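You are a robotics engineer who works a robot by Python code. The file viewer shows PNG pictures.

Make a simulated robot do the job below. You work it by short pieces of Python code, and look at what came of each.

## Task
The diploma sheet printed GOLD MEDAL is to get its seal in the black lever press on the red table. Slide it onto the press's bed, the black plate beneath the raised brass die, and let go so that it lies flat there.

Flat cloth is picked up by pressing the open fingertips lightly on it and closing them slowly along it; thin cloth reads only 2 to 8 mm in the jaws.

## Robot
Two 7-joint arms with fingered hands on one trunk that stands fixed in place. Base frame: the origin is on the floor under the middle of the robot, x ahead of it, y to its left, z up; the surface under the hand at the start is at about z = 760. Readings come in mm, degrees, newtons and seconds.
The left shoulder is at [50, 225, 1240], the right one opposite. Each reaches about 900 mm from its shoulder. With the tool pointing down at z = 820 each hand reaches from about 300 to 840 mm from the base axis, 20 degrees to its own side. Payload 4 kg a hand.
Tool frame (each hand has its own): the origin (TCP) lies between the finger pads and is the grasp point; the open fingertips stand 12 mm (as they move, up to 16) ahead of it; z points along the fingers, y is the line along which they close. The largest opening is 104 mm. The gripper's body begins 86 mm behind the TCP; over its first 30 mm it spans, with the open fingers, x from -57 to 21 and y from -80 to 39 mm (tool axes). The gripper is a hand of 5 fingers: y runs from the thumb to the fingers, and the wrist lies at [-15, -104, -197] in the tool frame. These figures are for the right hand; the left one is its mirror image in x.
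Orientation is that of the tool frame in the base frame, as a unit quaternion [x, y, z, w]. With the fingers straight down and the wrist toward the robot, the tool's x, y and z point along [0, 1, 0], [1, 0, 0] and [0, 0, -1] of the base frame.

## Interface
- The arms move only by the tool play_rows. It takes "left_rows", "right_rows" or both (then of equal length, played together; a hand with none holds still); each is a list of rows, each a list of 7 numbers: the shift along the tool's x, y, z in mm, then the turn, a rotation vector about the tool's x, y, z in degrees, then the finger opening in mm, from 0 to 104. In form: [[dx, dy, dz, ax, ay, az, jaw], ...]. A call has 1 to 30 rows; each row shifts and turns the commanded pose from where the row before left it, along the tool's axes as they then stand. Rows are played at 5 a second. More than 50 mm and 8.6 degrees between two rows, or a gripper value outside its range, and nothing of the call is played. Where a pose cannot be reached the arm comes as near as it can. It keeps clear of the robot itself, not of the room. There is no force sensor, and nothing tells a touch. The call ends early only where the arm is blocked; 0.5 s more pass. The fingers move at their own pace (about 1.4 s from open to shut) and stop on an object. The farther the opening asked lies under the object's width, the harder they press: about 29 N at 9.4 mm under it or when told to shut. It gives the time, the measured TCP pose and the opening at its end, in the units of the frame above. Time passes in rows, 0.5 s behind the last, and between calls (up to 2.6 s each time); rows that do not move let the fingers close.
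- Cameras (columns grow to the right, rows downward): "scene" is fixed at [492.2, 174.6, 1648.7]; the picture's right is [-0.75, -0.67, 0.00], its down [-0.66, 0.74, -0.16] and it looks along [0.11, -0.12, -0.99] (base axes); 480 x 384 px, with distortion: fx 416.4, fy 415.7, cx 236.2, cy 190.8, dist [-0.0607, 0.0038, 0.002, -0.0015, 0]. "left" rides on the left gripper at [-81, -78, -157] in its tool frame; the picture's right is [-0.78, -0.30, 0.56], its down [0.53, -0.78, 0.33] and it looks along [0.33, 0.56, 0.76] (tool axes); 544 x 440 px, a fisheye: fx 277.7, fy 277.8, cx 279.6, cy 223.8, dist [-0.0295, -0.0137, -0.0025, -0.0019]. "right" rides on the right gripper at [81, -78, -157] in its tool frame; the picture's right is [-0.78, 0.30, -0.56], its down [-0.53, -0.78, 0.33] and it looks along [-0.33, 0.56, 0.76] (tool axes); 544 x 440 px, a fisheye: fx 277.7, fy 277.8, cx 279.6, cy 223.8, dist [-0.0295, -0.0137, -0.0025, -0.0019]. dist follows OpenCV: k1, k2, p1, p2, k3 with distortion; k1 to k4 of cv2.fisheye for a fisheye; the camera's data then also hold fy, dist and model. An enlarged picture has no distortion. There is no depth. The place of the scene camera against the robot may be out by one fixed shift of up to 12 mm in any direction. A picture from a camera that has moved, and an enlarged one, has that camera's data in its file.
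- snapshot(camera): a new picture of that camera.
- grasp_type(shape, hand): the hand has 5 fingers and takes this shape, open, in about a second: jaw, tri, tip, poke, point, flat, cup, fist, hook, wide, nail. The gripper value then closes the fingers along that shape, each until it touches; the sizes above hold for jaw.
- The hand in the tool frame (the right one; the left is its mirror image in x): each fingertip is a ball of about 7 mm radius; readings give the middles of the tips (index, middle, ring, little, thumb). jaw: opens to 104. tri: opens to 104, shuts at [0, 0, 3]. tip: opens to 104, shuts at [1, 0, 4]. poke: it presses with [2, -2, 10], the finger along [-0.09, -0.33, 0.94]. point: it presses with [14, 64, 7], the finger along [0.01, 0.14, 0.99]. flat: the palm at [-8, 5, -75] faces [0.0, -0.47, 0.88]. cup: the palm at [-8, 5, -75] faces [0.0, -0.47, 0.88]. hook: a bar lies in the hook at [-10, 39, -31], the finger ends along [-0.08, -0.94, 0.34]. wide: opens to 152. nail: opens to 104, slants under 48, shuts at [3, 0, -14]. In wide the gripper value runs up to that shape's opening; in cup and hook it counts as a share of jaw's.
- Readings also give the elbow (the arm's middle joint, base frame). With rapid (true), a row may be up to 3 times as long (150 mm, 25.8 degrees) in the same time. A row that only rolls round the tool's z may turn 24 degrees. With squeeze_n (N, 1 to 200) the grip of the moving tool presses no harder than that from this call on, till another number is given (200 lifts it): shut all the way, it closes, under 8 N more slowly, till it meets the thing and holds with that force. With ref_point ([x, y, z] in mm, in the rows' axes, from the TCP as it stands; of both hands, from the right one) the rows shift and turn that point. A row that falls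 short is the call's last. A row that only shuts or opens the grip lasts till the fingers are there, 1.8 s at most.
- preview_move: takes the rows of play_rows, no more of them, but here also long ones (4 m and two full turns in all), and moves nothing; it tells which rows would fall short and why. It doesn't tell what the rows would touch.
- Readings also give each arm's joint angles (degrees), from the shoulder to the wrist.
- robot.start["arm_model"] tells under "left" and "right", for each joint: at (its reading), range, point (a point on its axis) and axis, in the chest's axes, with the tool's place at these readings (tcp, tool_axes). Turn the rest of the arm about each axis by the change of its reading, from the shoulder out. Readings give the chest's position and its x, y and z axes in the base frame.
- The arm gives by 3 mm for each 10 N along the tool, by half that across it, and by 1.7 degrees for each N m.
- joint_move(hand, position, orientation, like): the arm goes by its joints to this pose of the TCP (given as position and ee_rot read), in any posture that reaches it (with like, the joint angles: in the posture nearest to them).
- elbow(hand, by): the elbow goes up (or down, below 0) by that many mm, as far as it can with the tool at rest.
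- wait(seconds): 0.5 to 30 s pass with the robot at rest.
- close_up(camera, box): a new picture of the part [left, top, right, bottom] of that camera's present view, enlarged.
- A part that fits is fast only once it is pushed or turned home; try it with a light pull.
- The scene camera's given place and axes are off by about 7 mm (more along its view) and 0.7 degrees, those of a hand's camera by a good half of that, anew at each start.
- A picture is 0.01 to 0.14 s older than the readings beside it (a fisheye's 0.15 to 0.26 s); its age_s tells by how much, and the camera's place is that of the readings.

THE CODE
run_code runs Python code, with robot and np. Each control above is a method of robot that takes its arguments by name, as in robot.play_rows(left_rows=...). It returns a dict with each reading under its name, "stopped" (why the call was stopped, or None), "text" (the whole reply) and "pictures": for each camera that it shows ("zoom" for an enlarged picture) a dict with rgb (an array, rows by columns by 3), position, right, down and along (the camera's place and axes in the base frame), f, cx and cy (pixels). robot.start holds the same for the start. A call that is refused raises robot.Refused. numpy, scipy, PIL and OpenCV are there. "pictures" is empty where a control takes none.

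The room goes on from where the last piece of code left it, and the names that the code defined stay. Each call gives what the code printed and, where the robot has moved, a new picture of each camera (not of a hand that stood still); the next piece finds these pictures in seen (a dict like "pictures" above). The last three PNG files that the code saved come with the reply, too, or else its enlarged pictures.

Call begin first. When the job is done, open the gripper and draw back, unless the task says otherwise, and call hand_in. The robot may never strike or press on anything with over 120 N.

Request:
begin()

```text
The code runs in /workdir/runs/start0.
time_s: 0.0
left_position: [527.9, 352.2, 1042.1]
left_ee_rot: [0.667, 0.745, -0.001, 0.001]
left_opening: 103.8
left_shape: jaw
left_fingertips: [[-5.6, 57.7, 3.0], [11.1, 58.9, 4.2], [27.5, 59.5, -0.3], [43.1, 56.9, -19.0], [-0.4, -59.4, 1.7]]
left_joint angles: [32.8, 54.8, -16.0, 115.9, 46.6, -91.2, 35.0]
left_elbow: [177.7, 508.7, 1079.0]
right_position: [635.2, -183.5, 960.8]
right_ee_rot: [0.667, 0.745, 0.0, -0.001]
right_opening: 103.5
right_shape: jaw
right_fingertips: [[5.6, 58.6, 3.9], [-11.0, 58.8, 4.4], [-27.9, 59.0, -1.1], [-43.8, 57.1, -18.8], [0.1, -59.1, 2.1]]
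right_joint angles: [37.1, 13.9, -16.8, 94.5, 17.0, -89.5, 12.3]
right_elbow: [272.7, -304.4, 980.0]
chest position: [0.6, 0.1, 1239.0]
chest axes: [[1.0, 0.0, 0.0], [0.0, 1.0, 0.0], [0.0, 0.0, 1.0]]
at 0 s; pictures: scene, right, left
```

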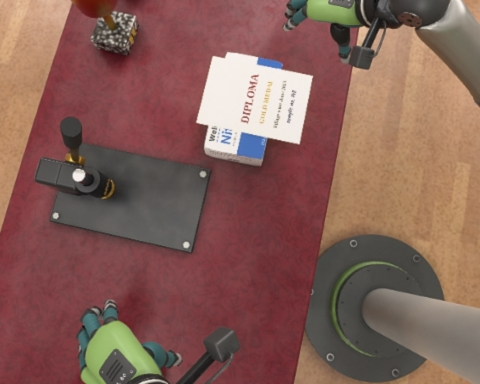

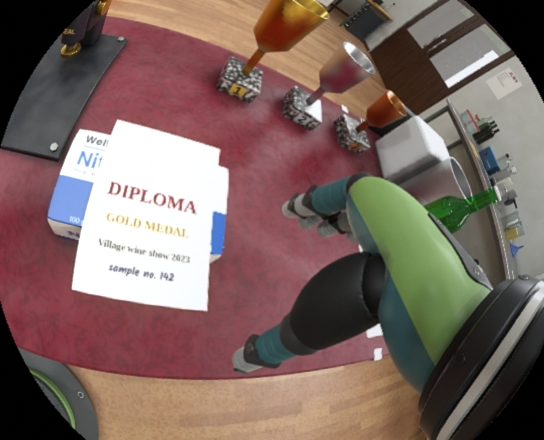

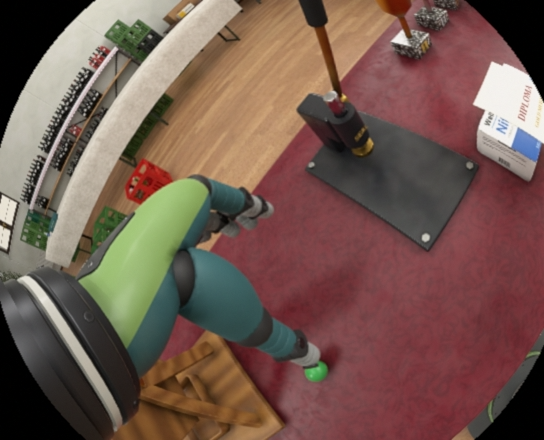

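```python
import numpy as np, cv2
from PIL import Image
print(robot.start.keys())
for k,v in robot.start['pictures'].items():
    print(k,{a:(b if a!='rgb' else b.shape) for a,b in v.items()})
print(robot.start['arm_model'])
a=robot.close_up(camera='scene',box=[180,35,340,175])
b=robot.close_up(camera='scene',box=[20,100,230,270])
c=robot.close_up(camera='right',box=[20,90,270,330])
for n,r in zip('abc',(a,b,c)):
    p=r['pictures']['zoom']; Image.fromarray(p['rgb']).save(n+'.png'); print({a:(b if a!='rgb' else b.shape) for a,b in p.items()})
```

```text
dict_keys(['stopped', 'text', 'time_s', 'left_position', 'left_ee_rot', 'left_opening', 'left_shape', 'left_fingertips', 'left_joint angles', 'left_elbow', 'right_position', 'right_ee_rot', 'right_opening', 'right_shape', 'right_fingertips', 'right_joint angles', 'right_elbow', 'chest position', 'chest axes', 'pictures', 'arm_model'])
scene {'position': array([ 492.2,  174.6, 1648.7]), 'right': array([-0.7466, -0.6653,  0.    ]), 'down': array([-0.657 ,  0.7372, -0.1581]), 'along': array([ 0.1052, -0.118 , -0.9874]), 'f': 416.4, 'cx': 236.2, 'cy': 190.8, 'fy': 415.7, 'dist': array([-0.0607,  0.0038,  0.002 , -0.0015,  0.    ]), 'model': 'radial', 'age_s': 0.049, 'rgb': (384, 480, 3)}
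right {'position': array([ 550.2, -111.3, 1116.8]), 'right': array([ 0.3795, -0.7386,  0.5571]), 'down': array([-0.714 , -0.6168, -0.3314]), 'along': array([ 0.5884, -0.272 , -0.7614]), 'f': 277.7, 'cx': 279.6, 'cy': 223.8, 'fy': 277.8, 'dist': array([-0.0295, -0.0137, -0.0025, -0.0019]), 'model': 'fisheye', 'age_s': 0.244, 'rgb': (440, 544, 3)}
left {'position': array([ 458.5,  264.5, 1200.4]), 'right': array([-0.2096, -0.8037, -0.557 ]), 'down': array([-0.8315,  0.4462, -0.3309]), 'along': array([ 0.5144,  0.3938, -0.7618]), 'f': 277.7, 'cx': 279.6, 'cy': 223.8, 'fy': 277.8, 'dist': array([-0.0295, -0.0137, -0.0025, -0.0019]), 'model': 'fisheye', 'age_s': 0.197, 'rgb': (440, 544, 3)}
{'left': {'at': [32.76, 54.83, -16.0, 115.94, 46.57, -91.19, 35.04], 'range': [[-66.0, 170.0], [-23.0, 147.0], [-147.0, 147.0], [2.0, 144.0], [-164.0, 164.0], [-115.0, 115.0], [-172.0, 172.0]], 'point': [[50.0, 155.0, 0.0], [50.0, 225.0, 0.0], [82.7, 310.8, -50.9], [177.7, 507.9, -162.9], [265.4, 468.4, -115.0], [422.5, 356.1, -0.7], [455.4, 359.8, -44.6]], 'axis': [[0.0, -1.0, 0.0], [0.841, 0.0, 0.5411], [-0.3117, -0.8174, 0.4844], [0.1934, -0.5537, -0.8099], [-0.7002, 0.5003, -0.5092], [-0.3661, -0.8641, -0.3455], [-0.5982, -0.0659, 0.7986]], 'slides': [False, False, False, False, False, False, False], 'tcp': [528.0, 352.7, -197.9], 'tool_axes': [[-0.1096, 0.994, 0.0], [0.994, 0.1096, 0.0], [0.0, 0.0, -1.0]]}, 'right': {'at': [37.06, 13.9, -16.75, 94.55, 16.98, -89.54, 12.31], 'range': [[-66.0, 170.0], [-23.0, 147.0], [-147.0, 147.0], [2.0, 144.0], [-164.0, 164.0], [-115.0, 115.0], [-172.0, 172.0]], 'point': [[50.0, -155.0, 0.0], [50.0, -225.0, 0.0], [111.4, -250.2, -81.3], [270.9, -303.5, -260.7], [363.8, -276.4, -213.9], [533.6, -209.5, -83.4], [566.5, -205.9, -127.3]], 'axis': [[0.0,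 -1.0, 0.0], [-0.798, 0.0, -0.6027], [0.5851, -0.2402, -0.7746], [0.0914, -0.9295, 0.3573], [0.7569, 0.298, 0.5816], [0.2764, -0.9524, 0.1283], [0.5982, 0.066, -0.7986]], 'slides': [False, False, False, False, False, False, False], 'tcp': [635.8, -183.1, -280.6], 'tool_axes': [[-0.1096, 0.994, 0.0001], [0.994, 0.1096, 0.0], [0.0, 0.0001, -1.0]]}}
{'position': array([ 492.2,  174.6, 1648.7]), 'right': array([-0.7466, -0.6653,  0.    ]), 'down': array([-0.657 ,  0.7372, -0.1581]), 'along': array([ 0.1052, -0.118 , -0.9874]), 'f': 1119.7, 'cx': 174.4, 'cy': 426.5, 'age_s': 0.049, 'rgb': (384, 480, 3)}
{'position': array([ 492.2,  174.6, 1648.7]), 'right': array([-0.7466, -0.6653,  0.    ]), 'down': array([-0.657 ,  0.7372, -0.1581]), 'along': array([ 0.1052, -0.118 , -0.9874]), 'f': 922.5, 'cx': 490.7, 'cy': 205.8, 'age_s': 0.049, 'rgb': (384, 480, 3)}
{'position': array([ 550.2, -111.3, 1116.8]), 'right': array([ 0.3795, -0.7386,  0.5571]), 'down': array([-0.714 , -0.6168, -0.3314]), 'along': array([ 0.5884, -0.272 , -0.7614]), 'f': 191.4, 'cx': 410.2, 'cy': 410.2, 'age_s': 0.244, 'rgb': (544, 544, 3)}
at 0 s; pictures: a.png, b.png, c.png
```

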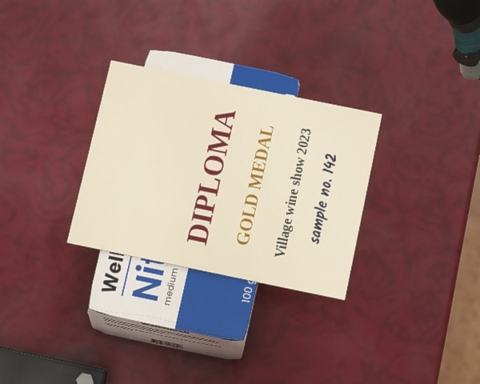

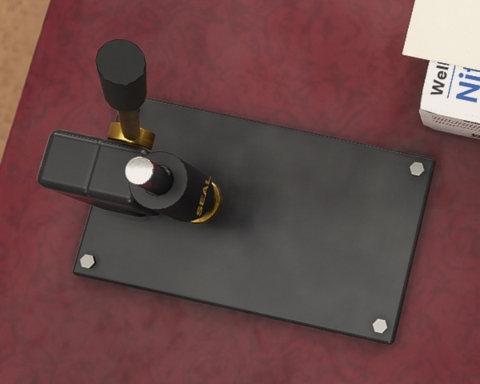

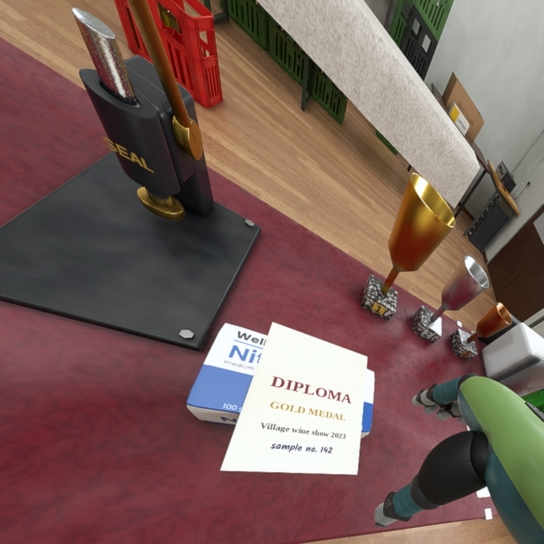

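```python
from scipy.spatial.transform import Rotation as Rot
from scipy.optimize import least_squares
def camR(p): return np.stack([p['right'],p['down'],p['along']],1)
def ray(p,uv):
    uv=np.array(uv,float).reshape(-1,1,2)
    K=np.array([[p['f'],0,p['cx']],[0,p.get('fy',p['f']),p['cy']],[0,0,1]])
    m=p.get('model')
    if m=='fisheye': n=cv2.fisheye.undistortPoints(uv,K,np.array(p['dist']).reshape(4,1))
    elif m=='radial': n=cv2.undistortPoints(uv,K,np.array(p['dist']))
    else: n=cv2.undistortPoints(uv,K,None)
    n=n.reshape(-1,2); d=np.c_[n,np.ones(len(n))]@camR(p).T
    d/=np.linalg.norm(d,axis=1,keepdims=True)
    return d[0] if len(d)==1 else d
def proj(p,P):
    P=np.array(P,float).reshape(-1,3); c=(P-p['position'])@camR(p)
    f=p['f']; fy=p.get('fy',f); m=p.get('model')
    if m=='fisheye':
        r=np.hypot(c[:,0],c[:,1]); th=np.arctan2(r,c[:,2]); k=p['dist']
        td=th*(1+k[0]*th**2+k[1]*th**4+k[2]*th**6+k[3]*th**8)
        x=c[:,0]/r*td; y=c[:,1]/r*td
    else:
        x=c[:,0]/c[:,2]; y=c[:,1]/c[:,2]
        if m=='radial':
            k1,k2,p1,p2,k3=p['dist']; r2=x*x+y*y; s=1+k1*r2+k2*r2**2+k3*r2**3
            x,y=x*s+2*p1*x*y+p2*(r2+2*x*x), y*s+p1*(r2+2*y*y)+2*p2*x*y
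    o=np.c_[f*x+p['cx'],fy*y+p['cy']]
    return o[0] if len(o)==1 else o
def onz(p,uv,z):
    d=ray(p,uv); return p['position']+d*(z-p['position'][2])/d[2]
def tri(*obs):
    A=np.zeros((3,3)); b=np.zeros(3)
    for p,uv in obs:
        d=ray(p,uv); M=np.eye(3)-np.outer(d,d); A+=M; b+=M@p['position']
    X=np.linalg.solve(A,b)
    res=[np.linalg.norm(np.cross(X-p['position'],ray(p,uv))) for p,uv in obs]
    return X,np.round(res,1)
np.set_printoptions(precision=1,suppress=True,linewidth=160)
S0=robot.start['pictures']
za=a['pictures']['zoom']; zb=b['pictures']['zoom']; zc=c['pictures']['zoom']
print('sheet')
for u,v in [((111,61),(367,356)),((382,114),(358,474)),((345,300),(221,470)),((67,242),(272,322))]:
    print(tri((za,u),(zc,v)))
print('bolts')
print(tri((zb,(417,168)),(zc,(186,333)),(S0['left'],(471,166))))
print(tri((zb,(380,326)),(S0['left'],(426,238))))
print(tri((zb,(87,261)),(S0['left'],(312,165))))
print('ram top',tri((zb,(139,170)),(zc,(95,22)),(S0['left'],(330,96))))
d=robot.close_up(camera='left',box=[280,60,500,270]); zd=d['pictures']['zoom']
Image.fromarray(zd['rgb']).resize((1088,int(1088*zd['rgb'].shape[0]/zd['rgb'].shape[1]))).save('a.png')
e=robot.close_up(camera='left',box=[440,40,544,200]); ze=e['pictures']['zoom']
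Image.fromarray(ze['rgb']).save('b.png')
print(zd['rgb'].shape, ze['rgb'].shape)
```

```text
sheet
(array([795.3, -92.9, 849.7]), array([7.9, 7.9]))
(array([ 602. , -165.6,  924.8]), array([5.8, 5.8]))
(array([546.5, -66.4, 875.7]), array([2., 2.]))
(array([724.3,  31. , 851.1]), array([4.7, 4.7]))
bolts
(array([660.8, 103.2, 782.6]), array([12.5,  4.6,  9.9]))
(array([594.1, 234.3, 747.8]), array([9., 9.]))
(array([837.5, 372.2, 771.5]), array([6.3, 6.3]))
ram top (array([789.1, 259.8, 943.5]), array([8.5, 2.9, 8. ]))
(544, 544, 3) (544, 544, 3)
at 0 s; pictures: a.png, b.png
```

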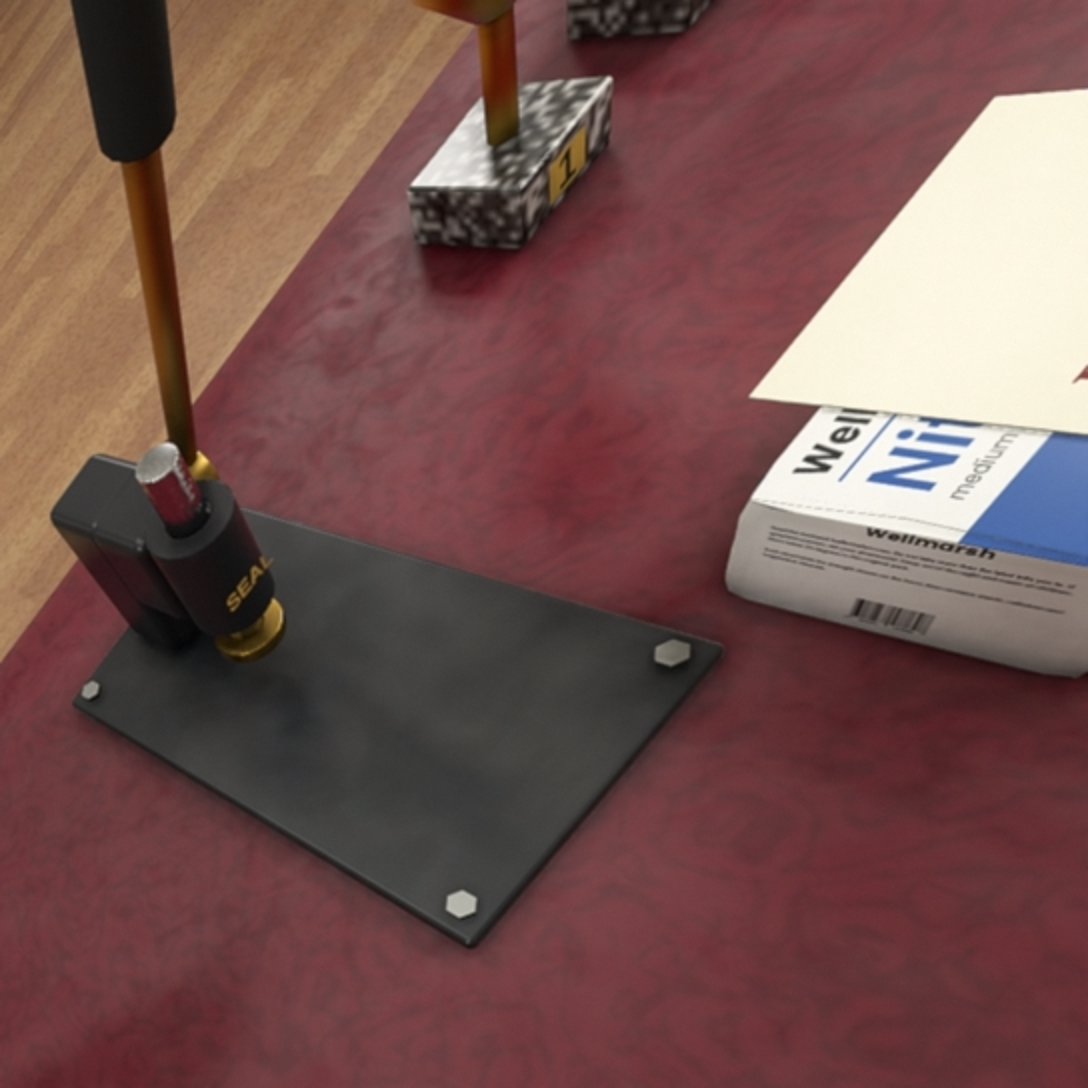

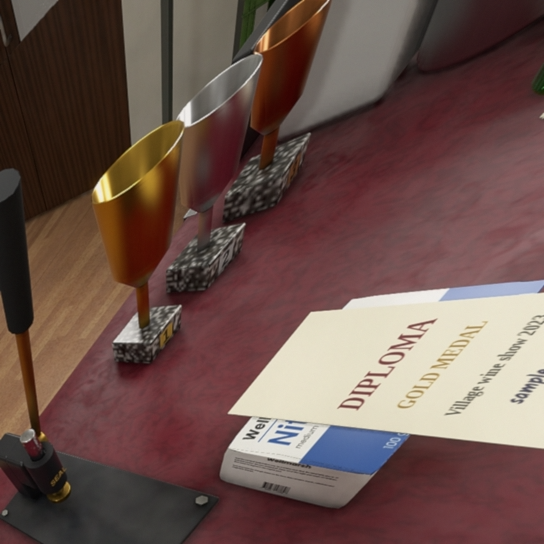

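```python
AM=robot.start['arm_model']; CH=np.array(robot.start['chest position'])
def fk(hand,q,full=False):
    m=AM[hand]; R=np.eye(3); t=np.zeros(3); pts=[]
    for i in range(7):
        p=np.array(m['point'][i]); ax=np.array(m['axis'][i]); ax=ax/np.linalg.norm(ax)
        pts.append(R@p+t+CH)
        Ri=Rot.from_rotvec(ax*np.radians(q[i]-m['at'][i])).as_matrix()
        t=t+R@(p-Ri@p); R=R@Ri
    P=R@np.array(m['tcp'])+t+CH; Rt=R@np.array(m['tool_axes']).T
    return (P,Rt,np.array(pts)) if full else (P,Rt)
def ik(hand,P,Rt,q0,w=0.02):
    rg=np.array(AM[hand]['range']); q0=np.clip(q0,rg[:,0]+1.1,rg[:,1]-1.1)
    def f(q):
        p,R=fk(hand,q); return np.r_[p-P,300*Rot.from_matrix(R@Rt.T).as_rotvec(),w*(q-q0)]
    s=least_squares(f,q0,bounds=(rg[:,0]+1,rg[:,1]-1)); return s.x,np.linalg.norm(s.fun[:6])
ST=dict(robot.start)
def upd(r):
    global ST
    ST.update({k:v for k,v in r.items() if k!='pictures'}); return r
def pose(h): return np.array(ST[h+'_position'],float),Rot.from_quat(ST[h+'_ee_rot']).as_matrix()
for h in('left','right'):
    P,R=pose(h); print(P,fk(h,ST[h+'_joint angles'])[0]); print(np.round(R,3).tolist())
for z in (760,770):
  print('z',z)
  print('bolts scene',[onz(zb,u,z) for u in [(417,168),(380,326),(87,261)]])
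  print('bolts left',[onz(zd,np.array(u)/2,z) for u in [(672,652),(461,903),(91,690)]])
  print('bolts right',[onz(zc,u,z) for u in [(186,333),(249,223)]])
for z in (820,840):
  print('z',z)
  print('sheet scene',[onz(za,u,z) for u in [(111,61),(382,114),(345,300),(67,242)]])
  print('sheet right',[onz(zc,u,z) for u in [(367,356),(358,474),(221,470),(272,322)]])
print('table edge',onz(S0['scene'],(355,40),760),onz(S0['scene'],(295,380),760),onz(S0['scene'],(62,5),760),onz(S0['scene'],(1,238),760))
print('trophy',onz(S0['scene'],(115,33),790))
```

```text
[ 527.9  352.2 1042.1] [ 528.8  352.7 1041.2]
[[-0.11, 0.994, 0.0], [0.994, 0.11, -0.003], [-0.003, -0.0, -1.0]]
[ 635.2 -183.5  960.8] [ 636.6 -182.7  958.4]
[[-0.11, 0.994, -0.001], [0.994, 0.11, 0.001], [0.001, -0.001, -1.0]]
z 760
bolts scene [array([665.9,  88.5, 760. ]), array([588.5, 225.6, 760. ]), array([842.2, 368.3, 760. ])]
bolts left [array([670.4, 106.7, 760. ]), array([595.6, 242.9, 760. ]), array([848.2, 382.8, 760. ])]
bolts right [array([670.6, 123.3, 760. ]), array([930.9, 263.9, 760. ])]
z 770
bolts scene [array([664. ,  89.5, 770. ]), array([587.4, 225.1, 770. ]), array([838.3, 366.1, 770. ])]
bolts left [array([665.6, 110.3, 770. ]), array([592.5, 243.4, 770. ]), array([839.4, 380.1, 770. ])]
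bolts right [array([667.2, 116.8, 770. ]), array([920.2, 253.4, 770. ])]
z 820
sheet scene [array([ 812.7, -109.6,  820. ]), array([ 624.1, -218.2,  820. ]), array([548.3, -84.1, 820. ]), array([737.9,  23.2, 820. ])]
sheet right [array([813.9, -85.3, 820. ]), array([ 621.8, -191.4,  820. ]), array([548.1, -55.7, 820. ]), array([739.1,  48.9, 820. ])]
z 840
sheet scene [array([ 805. , -102.8,  840. ]), array([ 620.9, -208.7,  840. ]), array([547. , -77.8, 840. ]), array([732. ,  26.8, 840. ])]
sheet right [array([796.2, -87.1, 840. ]), array([ 617., -186.,  840.]), array([548.3, -59.4, 840. ]), array([726.4,  38.1, 840. ])]
table edge [ 617.5 -383.1  760. ] [237.1 280.3 760. ] [1197.5    8.1  760. ] [897.7 483.2 760. ]
trophy [1028.8  -16.4  790. ]
at 0 s; pictures: none, as the robot has not moved
```

```python
def Rz(a): return Rot.from_euler('z',a,degrees=True).as_matrix()
def Ry(a): return Rot.from_euler('y',a,degrees=True).as_matrix()
def Rx(a): return Rot.from_euler('x',a,degrees=True).as_matrix()
RDOWN=np.array([[0,1,0],[1,0,0],[0,0,-1.]]).T
CMD={h:pose(h) for h in('left','right')}
JAW={'left':104,'right':104}
def mkrows(P0,R0,P1,R1,j0,j1,step=30,ang=7,n=None):
    rv=Rot.from_matrix(R0.T@R1).as_rotvec(degrees=True)
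    if n is None: n=max(1,int(np.ceil(np.linalg.norm(P1-P0)/step)),int(np.ceil(np.linalg.norm(rv)/ang)))
    rows=[]; R=R0.copy(); dR=Rot.from_rotvec(rv/n,degrees=True).as_matrix()
    for i in range(n):
        rows.append([*map(float,R.T@(P1-P0)/n),*map(float,rv/n),float(j0+(j1-j0)*(i+1)/n)]); R=R@dR
    return rows
def go(h,P=None,R=None,jaw=None,step=30,ang=7,n=None,prev=False,frm='cmd',**kw):
    P0,R0=CMD[h] if frm=='cmd' else pose(h)
    P=P0 if P is None else np.array(P,float); R=R0 if R is None else R
    j=JAW[h] if jaw is None else jaw
    rows=mkrows(P0,R0,P,R,JAW[h],j,step,ang,n)
    if prev:
        r=robot.preview_move(**{h+'_rows':rows[:30]}); print(r['text']); return r
    for i in range(0,len(rows),30):
        r=upd(robot.play_rows(**{h+'_rows':rows[i:i+30]},**kw))
        if r['stopped']: print('STOPPED',r['stopped'],r['text']); break
    CMD[h]=(P,R); JAW[h]=j
    p,Rm=pose(h); e=np.degrees(Rot.from_matrix(Rm@R.T).as_rotvec())
    print(h,'at',p,'err',p-P,'rot err',e,'open',ST[h+'_opening'],'q',ST[h+'_joint angles'])
    if r['stopped'] or np.linalg.norm(p-P)>6: CMD[h]=(p,Rm); print(r['text'])
    return r
def snap(c): return robot.snapshot(camera=c)['pictures'][c]
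def zoom(c,box): return robot.close_up(camera=c,box=[float(x) for x in box])['pictures']['zoom']
def zoom_at(c,P,half,p=None):
    p=p or snap(c); u=proj(p,P); H,W=p['rgb'].shape[:2]
    x=np.clip(u[0],half,W-half); y=np.clip(u[1],half,H-half)
    return zoom(c,[round(x-half),round(y-half),round(x+half),round(y+half)])
def save(p,n,s=1):
    im=p['rgb'] if isinstance(p,dict) else p
    if s!=1: im=cv2.resize(im,None,fx=s,fy=s,interpolation=cv2.INTER_CUBIC)
    Image.fromarray(im).save(n+'.png')
VIEWS=[]
def record(c):
    p=snap(c); p=dict(p); p['cam']=c
    if c!='scene': p['tcp'],p['Rt']=pose(c)
    VIEWS.append(p); return p
for c in('scene','left','right'): record(c)
go('left',[520,330,930],Rz(10)@RDOWN,prev=True)
go('right',[560,-160,1000],Rz(30)@RDOWN,prev=True)
go('left',[520,330,930],Rz(10)@RDOWN); go('right',[560,-160,1000],Rz(30)@RDOWN)
for c in('left','right'): record(c)
```

```text
every row is in reach
left fingertips at the last pose, as now bent (base frame): [[578.0, 335.0, 927.0], [576.0, 352.0, 926.0], [574.0, 369.0, 930.0], [569.0, 383.0, 949.0], [462.0, 321.0, 928.0]]
every row is in reach
right fingertips at the last pose, as now bent (base frame): [[608.0, -125.0, 996.0], [617.0, -140.0, 995.0], [626.0, -154.0, 999.0], [631.0, -168.0, 1018.0], [509.0, -189.0, 997.0]]
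left at [520.7 333.  930.3] err [0.7 3.  0.3] rot err [ 0.  0. -0.] open 103.7 q [19.8, 51.0, -20.2, 115.6, 32.8, -81.0, 42.0]
right at [ 558.  -160.5 1001.3] err [-2.  -0.5  1.3] rot err [-0.3 -0.3 -0. ] open 103.7 q [34.5, 18.4, -15.0, 109.1, 34.9, -98.0, -1.3]
at 3 s; pictures: scene, right, left
```

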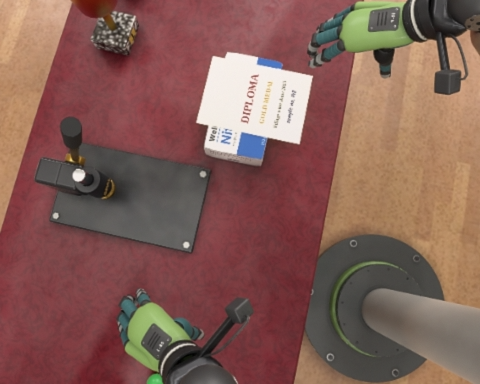

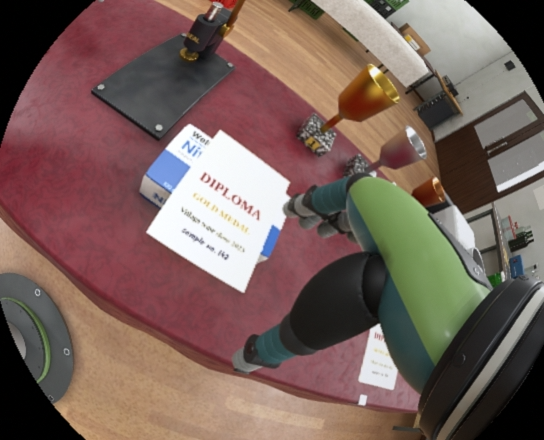

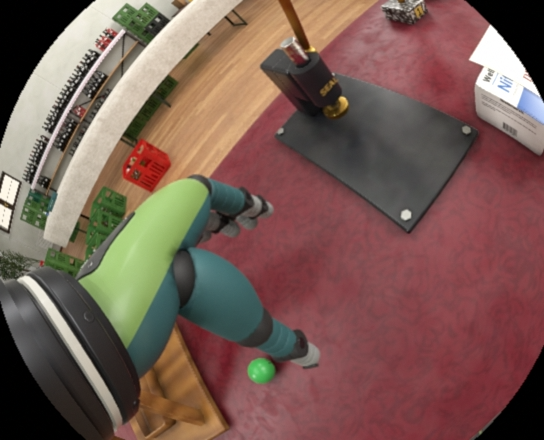

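```python
save(zoom('right',[345,315,425,410]),'c')
go('left',[600,330,900],Rz(-35)@RDOWN,prev=True)
go('left',[600,330,900],Rz(-35)@RDOWN); go('right',[680,-150,970],Rz(15)@Ry(-10)@RDOWN)
for c in('left','right'): record(c)
```

```text
every row is in reach
left fingertips at the last pose, as now bent (base frame): [[644.0, 293.0, 897.0], [655.0, 306.0, 896.0], [665.0, 319.0, 900.0], [671.0, 333.0, 919.0], [552.0, 365.0, 898.0]]
left at [600.  331.5 901.7] err [0.  1.5 1.7] rot err [ 0.2 -0.2 -0.1] open 103.7 q [34.9, 47.2, -27.8, 86.0, 67.0, -65.8, -21.1]
right at [ 681.  -149.1  967.5] err [ 1.   0.9 -2.5] rot err [-0.   0.2  0.1] open 103.7 q [38.7, 12.3, -18.0, 89.3, 20.3, -75.7, 5.0]
at 6 s; pictures: scene, right, left, c.png
```

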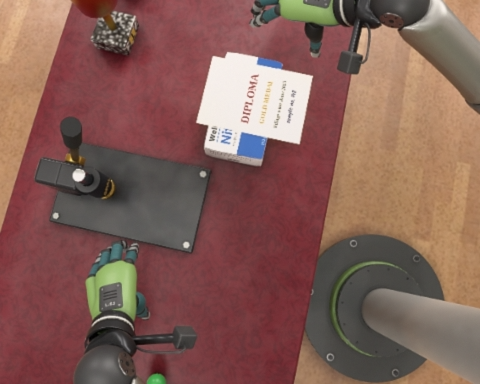

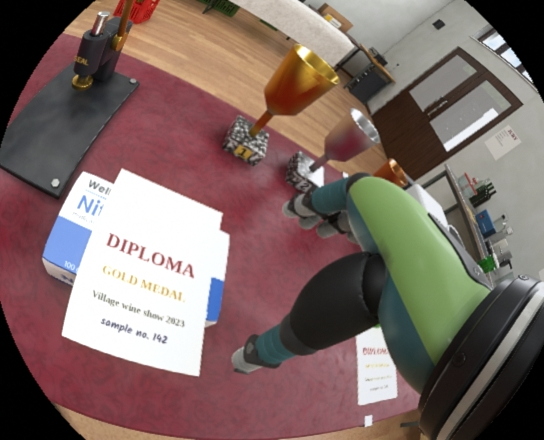

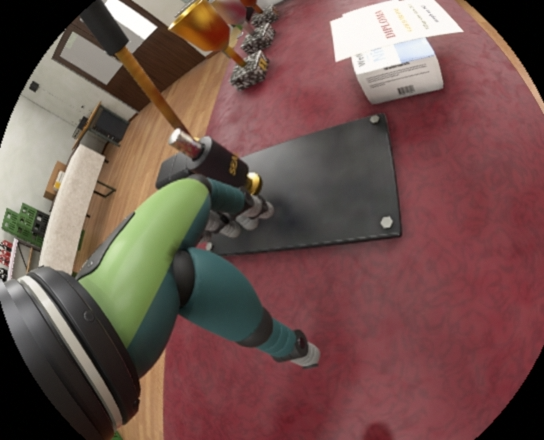

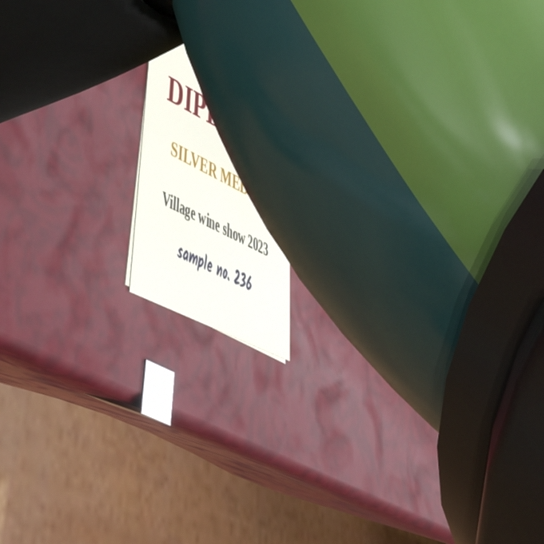

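```python
OBS={0:dict(bNR=(203,174),bNL=(186,245),bFL=(56,216),sFR=(212,57),sNR=(313,75),sNL=(301,142),sFL=(197,123)),
1:dict(bNR=(471,166),bNL=(426,238),bFL=(312,165),sFL=(474,105),sFR=(491,63)),
2:dict(bNR=(54,147),bFR=(121,39),sFL=(117,120),sFR=(220,149),sNR=(207,311),sNL=(73,289)),
3:dict(bNR=(466,130),bNL=(406,215),bFL=(281,131),sFL=(470,60),sFR=(491,24)),
4:dict(bNR=(159,127),bNL=(101,88),bFR=(229,66),sFL=(221,130),sFR=(291,181),sNR=(245,292),sNL=(147,232)),
5:dict(bNR=(374,119),bNL=(386,222),sFL=(335,62),sFR=(330,22),sNL=(463,31)),
6:dict(bNR=(56,183),bFR=(133,81),sFL=(121,169),sFR=(222,213),sNR=(199,375),sNL=(62,334))}
def refine(p,name,uv):
    g=cv2.cvtColor(p['rgb'],cv2.COLOR_RGB2GRAY).astype(np.float32)
    if name[0]=='b':
        x,y=map(lambda t:int(round(t)),uv); r=8 if name[1]=='N' else 4
        w=g[y-r:y+r+1,x-r:x+r+1]; m=w>(w[r-1:r+2,r-1:r+2].max()*0.55+np.percentile(w,20)*0.45)
        n,l=cv2.connectedComponents(m.astype(np.uint8)); k=np.bincount(l[r-1:r+2,r-1:r+2][l[r-1:r+2,r-1:r+2]>0]).argmax()
        yy,xx=np.nonzero(l==k); return np.array([xx.mean()+x-r,yy.mean()+y-r])
    c=np.array([[uv]],np.float32); cv2.cornerSubPix(g,c,(4,4),(-1,-1),(3,40,0.01)); return c[0,0].astype(float)
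tiles=[]; OB={}
for i,o in OBS.items():
    row=[]
    for k,uv in o.items():
        u=refine(VIEWS[i],k,uv); OB[i,k]=u
        M=np.array([[6,0,60-6*u[0]],[0,6,60-6*u[1]]]); t=cv2.warpAffine(VIEWS[i]['rgb'],M,(120,120),flags=cv2.INTER_CUBIC)
        cv2.drawMarker(t,(60,60),(0,255,0),cv2.MARKER_CROSS,12,1); cv2.putText(t,f'{i}{k}',(2,12),0,0.45,(0,255,255),1); row.append(t)
    row+=[np.zeros((120,120,3),np.uint8)]*(7-len(row)); tiles.append(np.hstack(row))
save(np.vstack(tiles),'a')
```

```text
at 6 s; pictures: a.png
```

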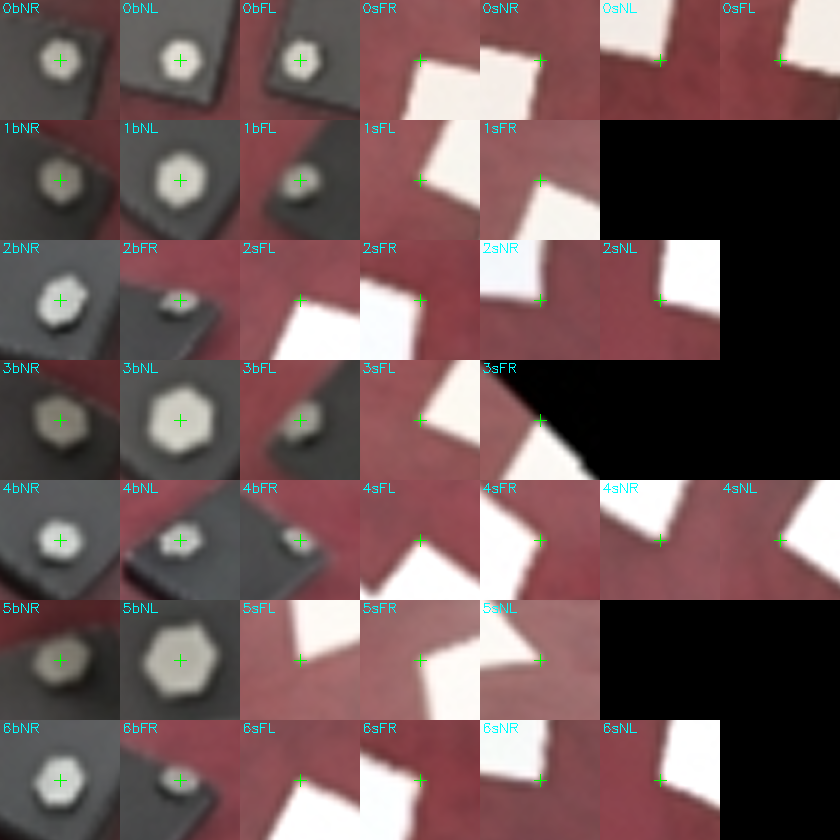

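```python
CAL={c:np.zeros(6) for c in('scene','left','right')}
def corr(p,c=None,x=None):
    c=c or p['cam']; x=CAL[c] if x is None else x
    R=camR(p); U,_,Vt=np.linalg.svd(R); R=U@Vt
    q=dict(p); q['position']=p['position']+R@x[:3]; R2=R@Rot.from_rotvec(x[3:],degrees=True).as_matrix()
    q['right'],q['down'],q['along']=R2.T; return q
def BA(verbose=True):
    names=sorted({k for _,k in OB}); nv=len(VIEWS)
    X0=[tri(*[(corr(VIEWS[i]),u) for (i,k),u in OB.items() if k==n])[0] for n in names]
    cams=['scene','left','right']
    def f(x):
        C=x[:18].reshape(3,6); V=x[18:18+6*nv].reshape(nv,6); X=x[18+6*nv:].reshape(-1,3); r=[]
        ps=[corr(p,x=C[cams.index(p['cam'])]+V[i]) for i,p in enumerate(VIEWS)]
        for (i,k),u in OB.items(): r+=list((proj(ps[i],X[names.index(k)])-u)/(0.35*ps[i].get('sig',1)))
        r+=list(C[0]/[9,9,12,.5,.5,.5])+list(C[1]/[3,3,4,.3,.3,.3])+list(C[2]/[3,3,4,.3,.3,.3])
        for i,p in enumerate(VIEWS): r+=list(V[i]/(np.array([.7,.7,.7,.1,.1,.1])*(0.01 if p['cam']=='scene' else 1)))
        return np.array(r)
    s=least_squares(f,np.r_[np.zeros(18+6*nv),np.ravel(X0)])
    for j,c in enumerate(cams): CAL[c]=s.x[6*j:6*j+6]
    X=s.x[18+6*nv:].reshape(-1,3); sd=np.sqrt(np.diag(np.linalg.inv(s.jac.T@s.jac)))[18+6*nv:].reshape(-1,3)
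    if verbose:
        print('rms',np.sqrt(np.mean(s.fun[:2*len(OB)]**2)),'max',np.abs(s.fun[:2*len(OB)]).max(),{c:np.round(v,2).tolist() for c,v in CAL.items()})
        for n,x,e in zip(names,X,sd): print(n,x,e)
    return dict(zip(names,X))
PT=BA()
D=lambda a,b:(np.linalg.norm(PT[a]-PT[b]).round(1),np.degrees(np.arctan2(*(PT[b]-PT[a])[[1,0]])).round(1))
for a_,b_ in[('bNR','bNL'),('bFR','bFL'),('bNR','bFR'),('bNL','bFL'),('sNR','sNL'),('sFR','sFL'),('sNR','sFR'),('sNL','sFL')]: print(a_,b_,D(a_,b_))
```

```text
rms 0.7221838261813008 max 2.0102085297597636 {'scene': [-6.55, 9.17, 4.26, -0.13, -0.35, 0.75], 'left': [-1.33, 0.6, -7.57, 0.26, 0.2, -0.1], 'right': [8.49, 3.44, 0.7, -0.24, -0.49, -0.08]}
bFL [840.5 376.4 779. ] [2.9 2.2 4.2]
bFR [942.7 267.5 753.7] [11.3 10.3 10.5]
bNL [591.1 239.9 778.9] [1.4 1.5 3.5]
bNR [664.9 106.1 778.3] [1.5 1.5 3.1]
sFL [736.7  39.6 828.2] [1.7 1.5 3. ]
sFR [809.6 -93.5 826.8] [2.1 1.9 3.2]
sNL [548.2 -63.2 828.6] [1.4 1.6 2.9]
sNR [ 619.6 -194.7  830.2] [1.7 2.  3.5]
bNR bNL (np.float64(152.8), np.float64(118.9))
bFR bFL (np.float64(151.4), np.float64(133.2))
bNR bFR (np.float64(322.2), np.float64(30.2))
bNL bFL (np.float64(284.3), np.float64(28.7))
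sNR sNL (np.float64(149.6), np.float64(118.5))
sFR sFL (np.float64(151.7), np.float64(118.7))
sNR sFR (np.float64(215.3), np.float64(28.1))
sNL sFL (np.float64(214.7), np.float64(28.6))
at 6 s; pictures: none, as the robot has not moved
```

```python
def ortho(p,z,x0,x1,y0,y1,s=1.0,R=np.eye(3),O=np.zeros(3)):
    # picture: up = +x, left = +y
    xs=np.arange(x1,x0,-1/s); ys=np.arange(y1,y0,-1/s); Y,X=np.meshgrid(ys,xs)
    P=np.c_[X.ravel(),Y.ravel(),np.zeros(X.size)]@R.T+O; P[:,2]=z
    uv=proj(p,P).astype(np.float32).reshape(*X.shape,2)
    return cv2.remap(p['rgb'],uv[...,0],uv[...,1],cv2.INTER_CUBIC)
def grid(im,x0,x1,y0,y1,s,st=100):
    for x in range(int(np.ceil(x0/st)*st),int(x1),st):
        r=int((x1-x)*s); cv2.line(im,(0,r),(im.shape[1],r),(0,255,255),1); cv2.putText(im,str(x),(2,r-2),0,0.4,(255,255,0),1)
    for y in range(int(np.ceil(y0/st)*st),int(y1),st):
        c_=int((y1-y)*s); cv2.line(im,(c_,0),(c_,im.shape[0]),(0,255,255),1); cv2.putText(im,str(y),(c_+2,12),0,0.4,(255,255,0),1)
    return im
B=(100,1100,-600,900)
save(np.vstack([np.hstack([grid(ortho(corr(VIEWS[i]),763,*B,0.45),*B,0.45) for i in ij]) for ij in((0,1),(3,4))]),'a')
YAW=28.6
RA0=np.array([[0,-1,0],[0,0,-1],[1,0,0.]]).T   # palm up, fingers forward
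def RA(t,yaw=YAW,roll=0): return Rz(yaw)@Ry(t)@Rx(roll)@RA0
U=Rz(YAW)[:,0]; V=Rz(YAW)[:,1]; Z=np.array([0,0,1.])
sN=(PT['sNL']+PT['sNR'])/2; bN=(PT['bNL']+PT['bNR'])/2
print(sN,bN)
rng=np.random.default_rng(0)
for name,P,R in[('pick',sN+U*20,RA(12)),('place',bN+U*40+Z*35,RA(15)),('rel',bN+U*20+Z*10,RA(45))]:
    for q0 in([30,15,-15,100,17,-30,160],[30,15,-15,100,17,-30,-160],[30,15,-15,100,-120,30,-30],[30,15,-15,100,120,30,30]):
        q,e=ik('right',P,R,np.array(q0,float)); print(name,q,round(e,1),'elbow',fk('right',q,True)[2][3],'wrist',fk('right',q,True)[2][5])
```

```text
[ 583.9 -129.   829.4] [628.  173.  778.6]
pick [ 11.6  12.6 -18.3  98.   22.  -64.2 171. ] 0.0 elbow [ 138.1 -295.   906.8] wrist [ 444.  -188.1  972.6]
pick [  19.5   27.1  -36.3   98.    27.3  -57.  -171. ] 0.0 elbow [ 171.8 -373.8  945.6] wrist [ 444.  -188.1  972.6]
pick [  12.7   15.5  -21.5   98.  -156.8   63.    -5.6] 0.0 elbow [ 143.3 -311.5  912.2] wrist [ 444.  -188.2  972.6]
pick [  90.4   28.4 -146.    95.4  163.    25.5  132. ] 32.2 elbow [ 363.9 -381.6 1224.8] wrist [ 443.9 -213.7  951.6]
place [ 31.3 -22.  -20.6  53.5   1.  -51.  171. ] 49.1 elbow [233.7 -87.3 973.6] wrist [521.3  74.9 957.1]
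place [  38.7  -20.6  -38.9   45.9   -0.1  -51.2 -162.9] 0.0 elbow [264.9 -89.8 996.6] wrist [512.4 127.1 965.5]
place [  47.5  -13.8  -63.1   45.9 -163.    49.5   31.9] 0.0 elbow [ 304.4 -124.1 1019.1] wrist [512.5 127.1 965.6]
place [ 29.8 -22.  -34.5  52.8 163.   49.5  20. ] 44.0 elbow [224.3 -83.3 969.4] wrist [476.6 128.9 945.2]
rel [ 48.9 -22.  -23.1  32.9  11.6 -73.7 171. ] 80.5 elbow [ 305.   -86.5 1041.4] wrist [586.4  80.4 994.2]
rel [  65.4  -22.   -89.6   23.4   68.7  -63.5 -159.8] 21.9 elbow [ 338.9  -75.2 1107.1] wrist [ 562.9  145.6 1005.4]
rel [  65.4  -22.   -89.7   23.4 -111.2   63.4   20.2] 21.9 elbow [ 339.   -75.2 1107.2] wrist [ 562.9  145.6 1005.4]
rel [ 27.5 -22.  -30.6  59.9 163.   76.1   8.6] 117.9 elbow [214.2 -84.4 962.6] wrist [478.7 113.9 968.3]
at 6 s; pictures: a.png
```

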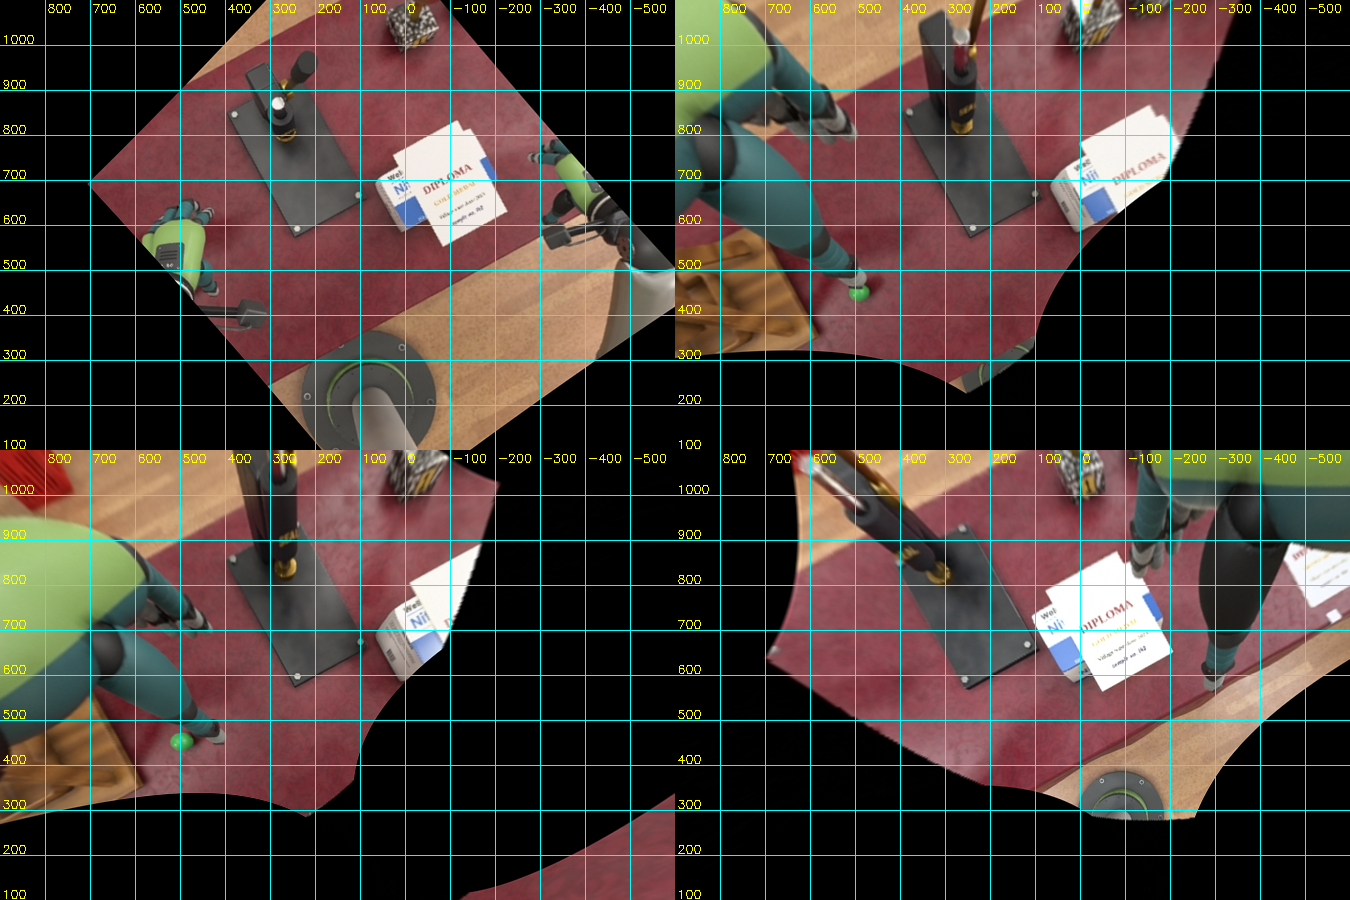

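```python
def ik_margin(hand,P,Rt,q0):
    rg=np.array(AM[hand]['range'])
    def f(q):
        p,R=fk(hand,q); m=np.minimum(q-rg[:,0],rg[:,1]-q)
        return np.r_[p-P,300*Rot.from_matrix(R@Rt.T).as_rotvec(),0.03*np.maximum(0,25-m),0.001*(q-q0)]
    s=least_squares(f,np.clip(q0,rg[:,0]+1.1,rg[:,1]-1.1),bounds=(rg[:,0]+1,rg[:,1]-1),max_nfev=60); q=s.x
    return q,np.linalg.norm(s.fun[:6]),np.minimum(q-rg[:,0],rg[:,1]-q).min()
def RA2(t,d): return RA(t,YAW+d)
for h,ds in(('right',(0,20,40)),('left',(-30,-60))):
  for d in ds:
    print('==',h,d)
    for sn,q0 in(('A',[30,15,-30,80,17,-50,-160]),('B',[30,15,-30,80,17,-50,160]),('C',[30,15,-30,80,-150,50,0]),('D',[30,15,-30,80,150,50,0])):
        out=[]
        for name,P,t in[('pick',sN+U*15,10),('place',bN-U*30+Z*35,12),('rel',bN-U*30-Z*2,45)]:
            q,e,m=ik_margin(h,P,RA2(t,d),np.array(q0,float)); out.append(f'{name} e{e:.0f} m{m:.0f} {np.round(q).astype(int).tolist()}')
        print(sn,' | '.join(out))
```

```text
== right 0
A pick e0 m25 [35, 40, -64, 99, 28, -45, -147] | place e0 m22 [43, -1, -73, 71, 12, -56, -134] | rel e0 m7 [64, -16, -94, 37, 68, -66, -151]
B pick e0 m20 [7, -3, -2, 99, 16, -67, 152] | place e29 m1 [15, -22, -21, 74, -7, -55, 171] | rel e67 m1 [35, -22, -20, 53, 0, -82, 171]
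C pick e0 m12 [26, 36, -50, 99, -152, 49, 22] | place e0 m8 [59, 1, -97, 71, -156, 50, 66] | rel e0 m7 [62, -16, -89, 37, -117, 67, 29]
D pick e88 m1 [7, -22, 0, 99, 163, 67, -26] | place e14 m1 [17, -22, -29, 71, 163, 55, 7] | rel e87 m1 [23, -22, -30, 65, 163, 80, 7]
== right 20
A pick e0 m25 [77, 43, -119, 92, 49, -12, -147] | place e0 m25 [58, 7, -92, 71, 39, -38, -147] | rel e0 m1 [71, -14, -111, 40, 89, -58, -171]
B pick e0 m25 [15, 21, -19, 92, 47, -63, 147] | place e0 m9 [22, -14, -28, 71, 12, -59, 159] | rel e0 m1 [45, -22, -35, 40, 12, -80, 170]
C pick e0 m38 [22, 32, -36, 92, -126, 52, -23] | place e0 m20 [50, 6, -80, 71, -144, 43, 23] | rel e0 m10 [63, -13, -89, 40, -114, 67, 7]
D pick e0 m4 [91, 33, -143, 92, 146, 9, 131] | place e81 m1 [14, -22, -28, 73, 163, 54, -9] | rel e92 m1 [23, -22, -27, 66, 163, 81, -15]
== right 40
A pick e0 m25 [79, 41, -122, 81, -33, 20, -77] | place e14 m1 [82, 0, -133, 68, 90, -6, -171] | rel e50 m1 [79, -9, -124, 58, 90, -47, -171]
B pick e0 m48 [26, 27, -28, 81, 69, -66, 124] | place e0 m24 [38, 1, -50, 64, 49, -54, 148] | rel e0 m9 [56, -14, -66, 37, 48, -73, 158]
C pick e0 m54 [29, 32, -35, 81, -106, 61, -54] | place e0 m25 [40, 2, -53, 64, -129, 52, -30] | rel e0 m11 [64, -12, -89, 37, -109, 66, -18]
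D pick e0 m25 [77, 42, -117, 81, 139, -21, 108] | place e0 m15 [81, 0, -132, 64, 127, -9, 151] | rel e101 m1 [24, -22, -25, 66, 163, 83, -37]
== left -30
A pick e0 m17 [43, -6, -75, 69, -1, -74, -106] | place e0 m37 [20, 24, -42, 97, 4, -65, -135] | rel e0 m29 [39, 22, -50, 79, 37, -86, -142]
B pick e126 m1 [6, -22, -14, 86, -10, -50, 171] | place e0 m1 [6, -22, 8, 97, -14, -60, 167] | rel e0 m2 [26, -21, 14, 79, -24, -92, 170]
C pick e0 m13 [69, -8, -113, 69, -151, 67, 103] | place e0 m2 [76, 32, -121, 97, -162, 54, 105] | rel e0 m25 [42, 24, -55, 79, -139, 84, 40]
D pick e0 m5 [23, -18, -43, 69, 152, 68, 49] | place e9 m1 [6, -22, 7, 97, 163, 60, -11] | rel e0 m2 [26, -21, 14, 79, 156, 92, -10]
== left -60
A pick e0 m25 [35, 4, -61, 81, 10, -57, -147] | place e0 m25 [46, 47, -78, 95, 36, -35, -147] | rel e0 m12 [66, 34, -94, 79, 69, -62, -160]
B pick e0 m1 [12, -22, -20, 81, -9, -57, 170] | place e0 m25 [9, 2, 0, 95, 23, -69, 147] | rel e0 m18 [25, -2, -5, 79, 3, -97, 154]
C pick e0 m5 [58, 9, -94, 81, -159, 50, 63] | place e0 m21 [22, 36, -41, 95, -143, 49, 6] | rel e0 m30 [41, 27, -53, 79, -134, 82, 6]
D pick e28 m1 [11, -22, -24, 80, 163, 56, -2] | place e103 m1 [12, -22, 7, 95, 163, 71, -35] | rel e0 m1 [28, -22, 22, 79, 157, 93, -46]
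at 6 s; pictures: none, as the robot has not moved
```

```python
def RS(t,d=20,roll=0): return Rz(YAW)@Ry(t)@Rx(roll)@Rz(d)@RA0
go('right',[520,-260,1020],Rz(25)@RDOWN)
record('right')
Pq=np.array([530,-210,980.]); Rq=RS(10)
q1,e,m=ik_margin('right',Pq,Rq,np.array([22,32,-36,100,-126,52,-23.])); print(q1,e,m)
q0=np.array(ST['right_joint angles'])
for s in np.linspace(0,1,9):
    P,R,pts=fk('right',q0+(q1-q0)*s,True); print(round(s,2),P,'cam',P+R@[81,-78,-157],'wrist',pts[5],'elbow',pts[3])
```

```text
right at [ 525.7 -258.9 1019.8] err [ 5.7  1.1 -0.2] rot err [-0.2 -0.3  0. ] open 103.7 q [29.2, 29.7, -4.2, 115.5, 44.3, -100.3, -1.2]
[  16.3   52.7  -18.9  116.3 -108.1   64.4  -15. ] 0.00040881842049469405 27.7345968408343
0.0 [ 525.7 -259.1 1019.1] cam [ 420.  -218.1 1175.4] wrist [ 436.4 -316.1 1216.1] elbow [ 216.7 -397.1  982.7]
0.12 [ 599.9 -314.2 1053.7] cam [ 454.2 -228.6 1147.2] wrist [ 434.7 -317.4 1204.4] elbow [ 205.4 -411.6  985.8]
0.25 [ 640.9 -359.7 1122. ] cam [ 482.  -250.1 1126.5] wrist [ 432.6 -319.  1192.4] elbow [ 194.  -425.7  989.9]
0.38 [ 648.1 -365.4 1201.3] cam [ 501.2 -275.5 1113.9] wrist [ 429.9 -321.  1180. ] elbow [ 182.7 -439.4  995.1]
0.5 [ 631.6 -322.5 1256.8] cam [ 512. -299. 1107.] wrist [ 426.6 -323.5 1167.4] elbow [ 171.5 -452.5 1001.3]
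0.62 [ 605.3 -249.6 1258.5] cam [ 515.8 -318.4 1101.7] wrist [ 422.7 -326.3 1154.6] elbow [ 160.6 -465.1 1008.5]
0.75 [ 579.  -184.6 1197.2] cam [ 514.6 -335.1 1094.8] wrist [ 418.1 -329.7 1141.7] elbow [ 149.9 -477.2 1016.7]
0.88 [ 555.1 -165.1 1091.4] cam [ 509.4 -352.6 1085.8] wrist [ 412.8 -333.6 1128.8] elbow [ 139.6 -488.7 1025.9]
1.0 [ 530. -210.  980.] cam [ 500.4 -374.  1077.6] wrist [ 406.8 -337.9 1115.9] elbow [ 129.7 -499.5 1035.9]
at 8 s; pictures: scene, right
```

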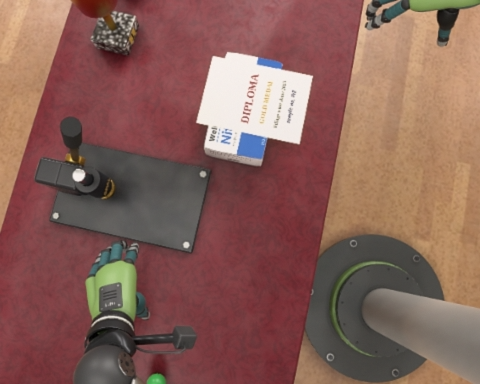

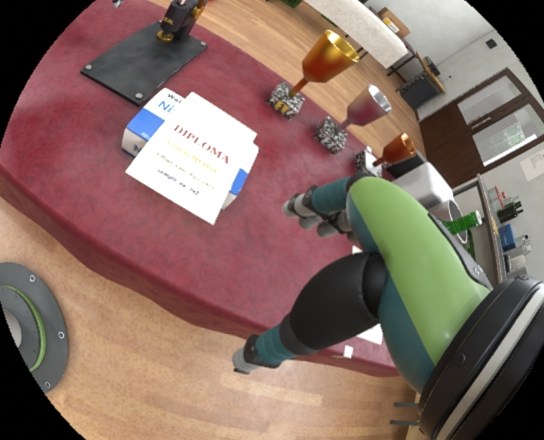

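```python
def jm(h,P,R,like):
    r=upd(robot.joint_move(hand=h,position=[float(x) for x in P],orientation=[float(x) for x in Rot.from_matrix(R).as_quat()],like=[float(x) for x in like]))
    CMD[h]=pose(h); print(h,r['stopped'],ST[h+'_position'],ST[h+'_joint angles'],ST[h+'_elbow']); return r
qm=q0+(q1-q0)*0.6; Pm,Rm=fk('right',qm); U_,_,Vt=np.linalg.svd(Rm); Rm=U_@Vt
jm('right',Pm,Rm,qm)
r=jm('right',Pq,Rq,q1); print(r['text'])
record('right');
```

```text
Traceback (most recent call last):
  File "code11", line 6, in <module>
    jm('right',Pm,Rm,qm)
    ~~^^^^^^^^^^^^^^^^^^
  File "code11", line 3, in jm
    r=upd(robot.joint_move(hand=h,position=[float(x) for x in P],orientation=[float(x) for x in Rot.from_matrix(R).as_quat()],like=[float(x) for x in like]))
          ~~~~~~~~~~~~~~~~^^^^^^^^^^^^^^^^^^^^^^^^^^^^^^^^^^^^^^^^^^^^^^^^^^^^^^^^^^^^^^^^^^^^^^^^^^^^^^^^^^^^^^^^^^^^^^^^^^^^^^^^^^^^^^^^^^^^^^^^^^^^^^^^^^
Refused: it found no way there; nothing moved
at 8 s; pictures: scene
```

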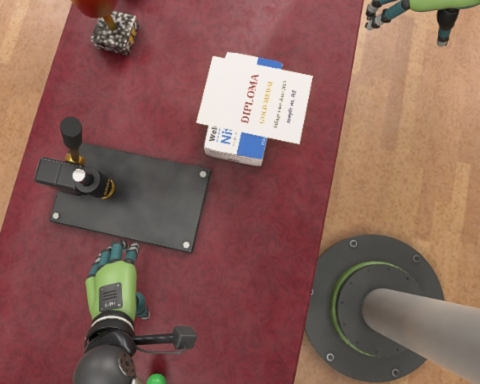

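```python
print(qm,Pm)
try:
    r=jm('right',Pq,Rq,q1); print(r['text'])
except robot.Refused as e: print('refused',e)
```

```text
[ 21.5  43.5 -13.  116.  -47.1  -1.5  -9.5] [ 610.8 -264.9 1263.3]
right None [530.1, -210.4, 979.4] [16.8, 53.7, -20.1, 116.0, -107.4, 63.1, -14.9] [132.8, -503.3, 1042.0]
time_s: 11.8
left_position: [599.5, 330.3, 902.4]
left_ee_rot: [0.887, 0.462, 0.001, -0.001]
left_opening: 103.7
left_shape: jaw
left_fingertips: [[-5.6, 57.7, 3.0], [11.1, 58.9, 4.2], [27.5, 59.5, -0.3], [43.1, 56.9, -19.0], [-0.4, -59.4, 1.7]]
left_joint angles: [34.7, 47.2, -27.7, 86.1, 66.8, -65.8, -20.9]
left_elbow: [202.3, 478.2, 1047.7]
right_position: [530.1, -210.4, 979.4]
right_ee_rot: [0.705, -0.29, 0.208, -0.613]
right_opening: 103.7
right_shape: jaw
right_fingertips: [[5.6, 58.6, 3.9], [-11.0, 58.8, 4.4], [-27.9, 59.0, -1.1], [-43.8, 57.1, -18.8], [0.1, -59.1, 2.1]]
right_joint angles: [16.8, 53.7, -20.1, 116.0, -107.4, 63.1, -14.9]
right_elbow: [132.8, -503.3, 1042.0]
chest position: [0.6, 0.1, 1239.0]
chest axes: [[1.0, 0.0, 0.0], [0.0, 1.0, 0.0], [0.0, 0.0, 1.0]]
at 12 s; pictures: scene, right
```

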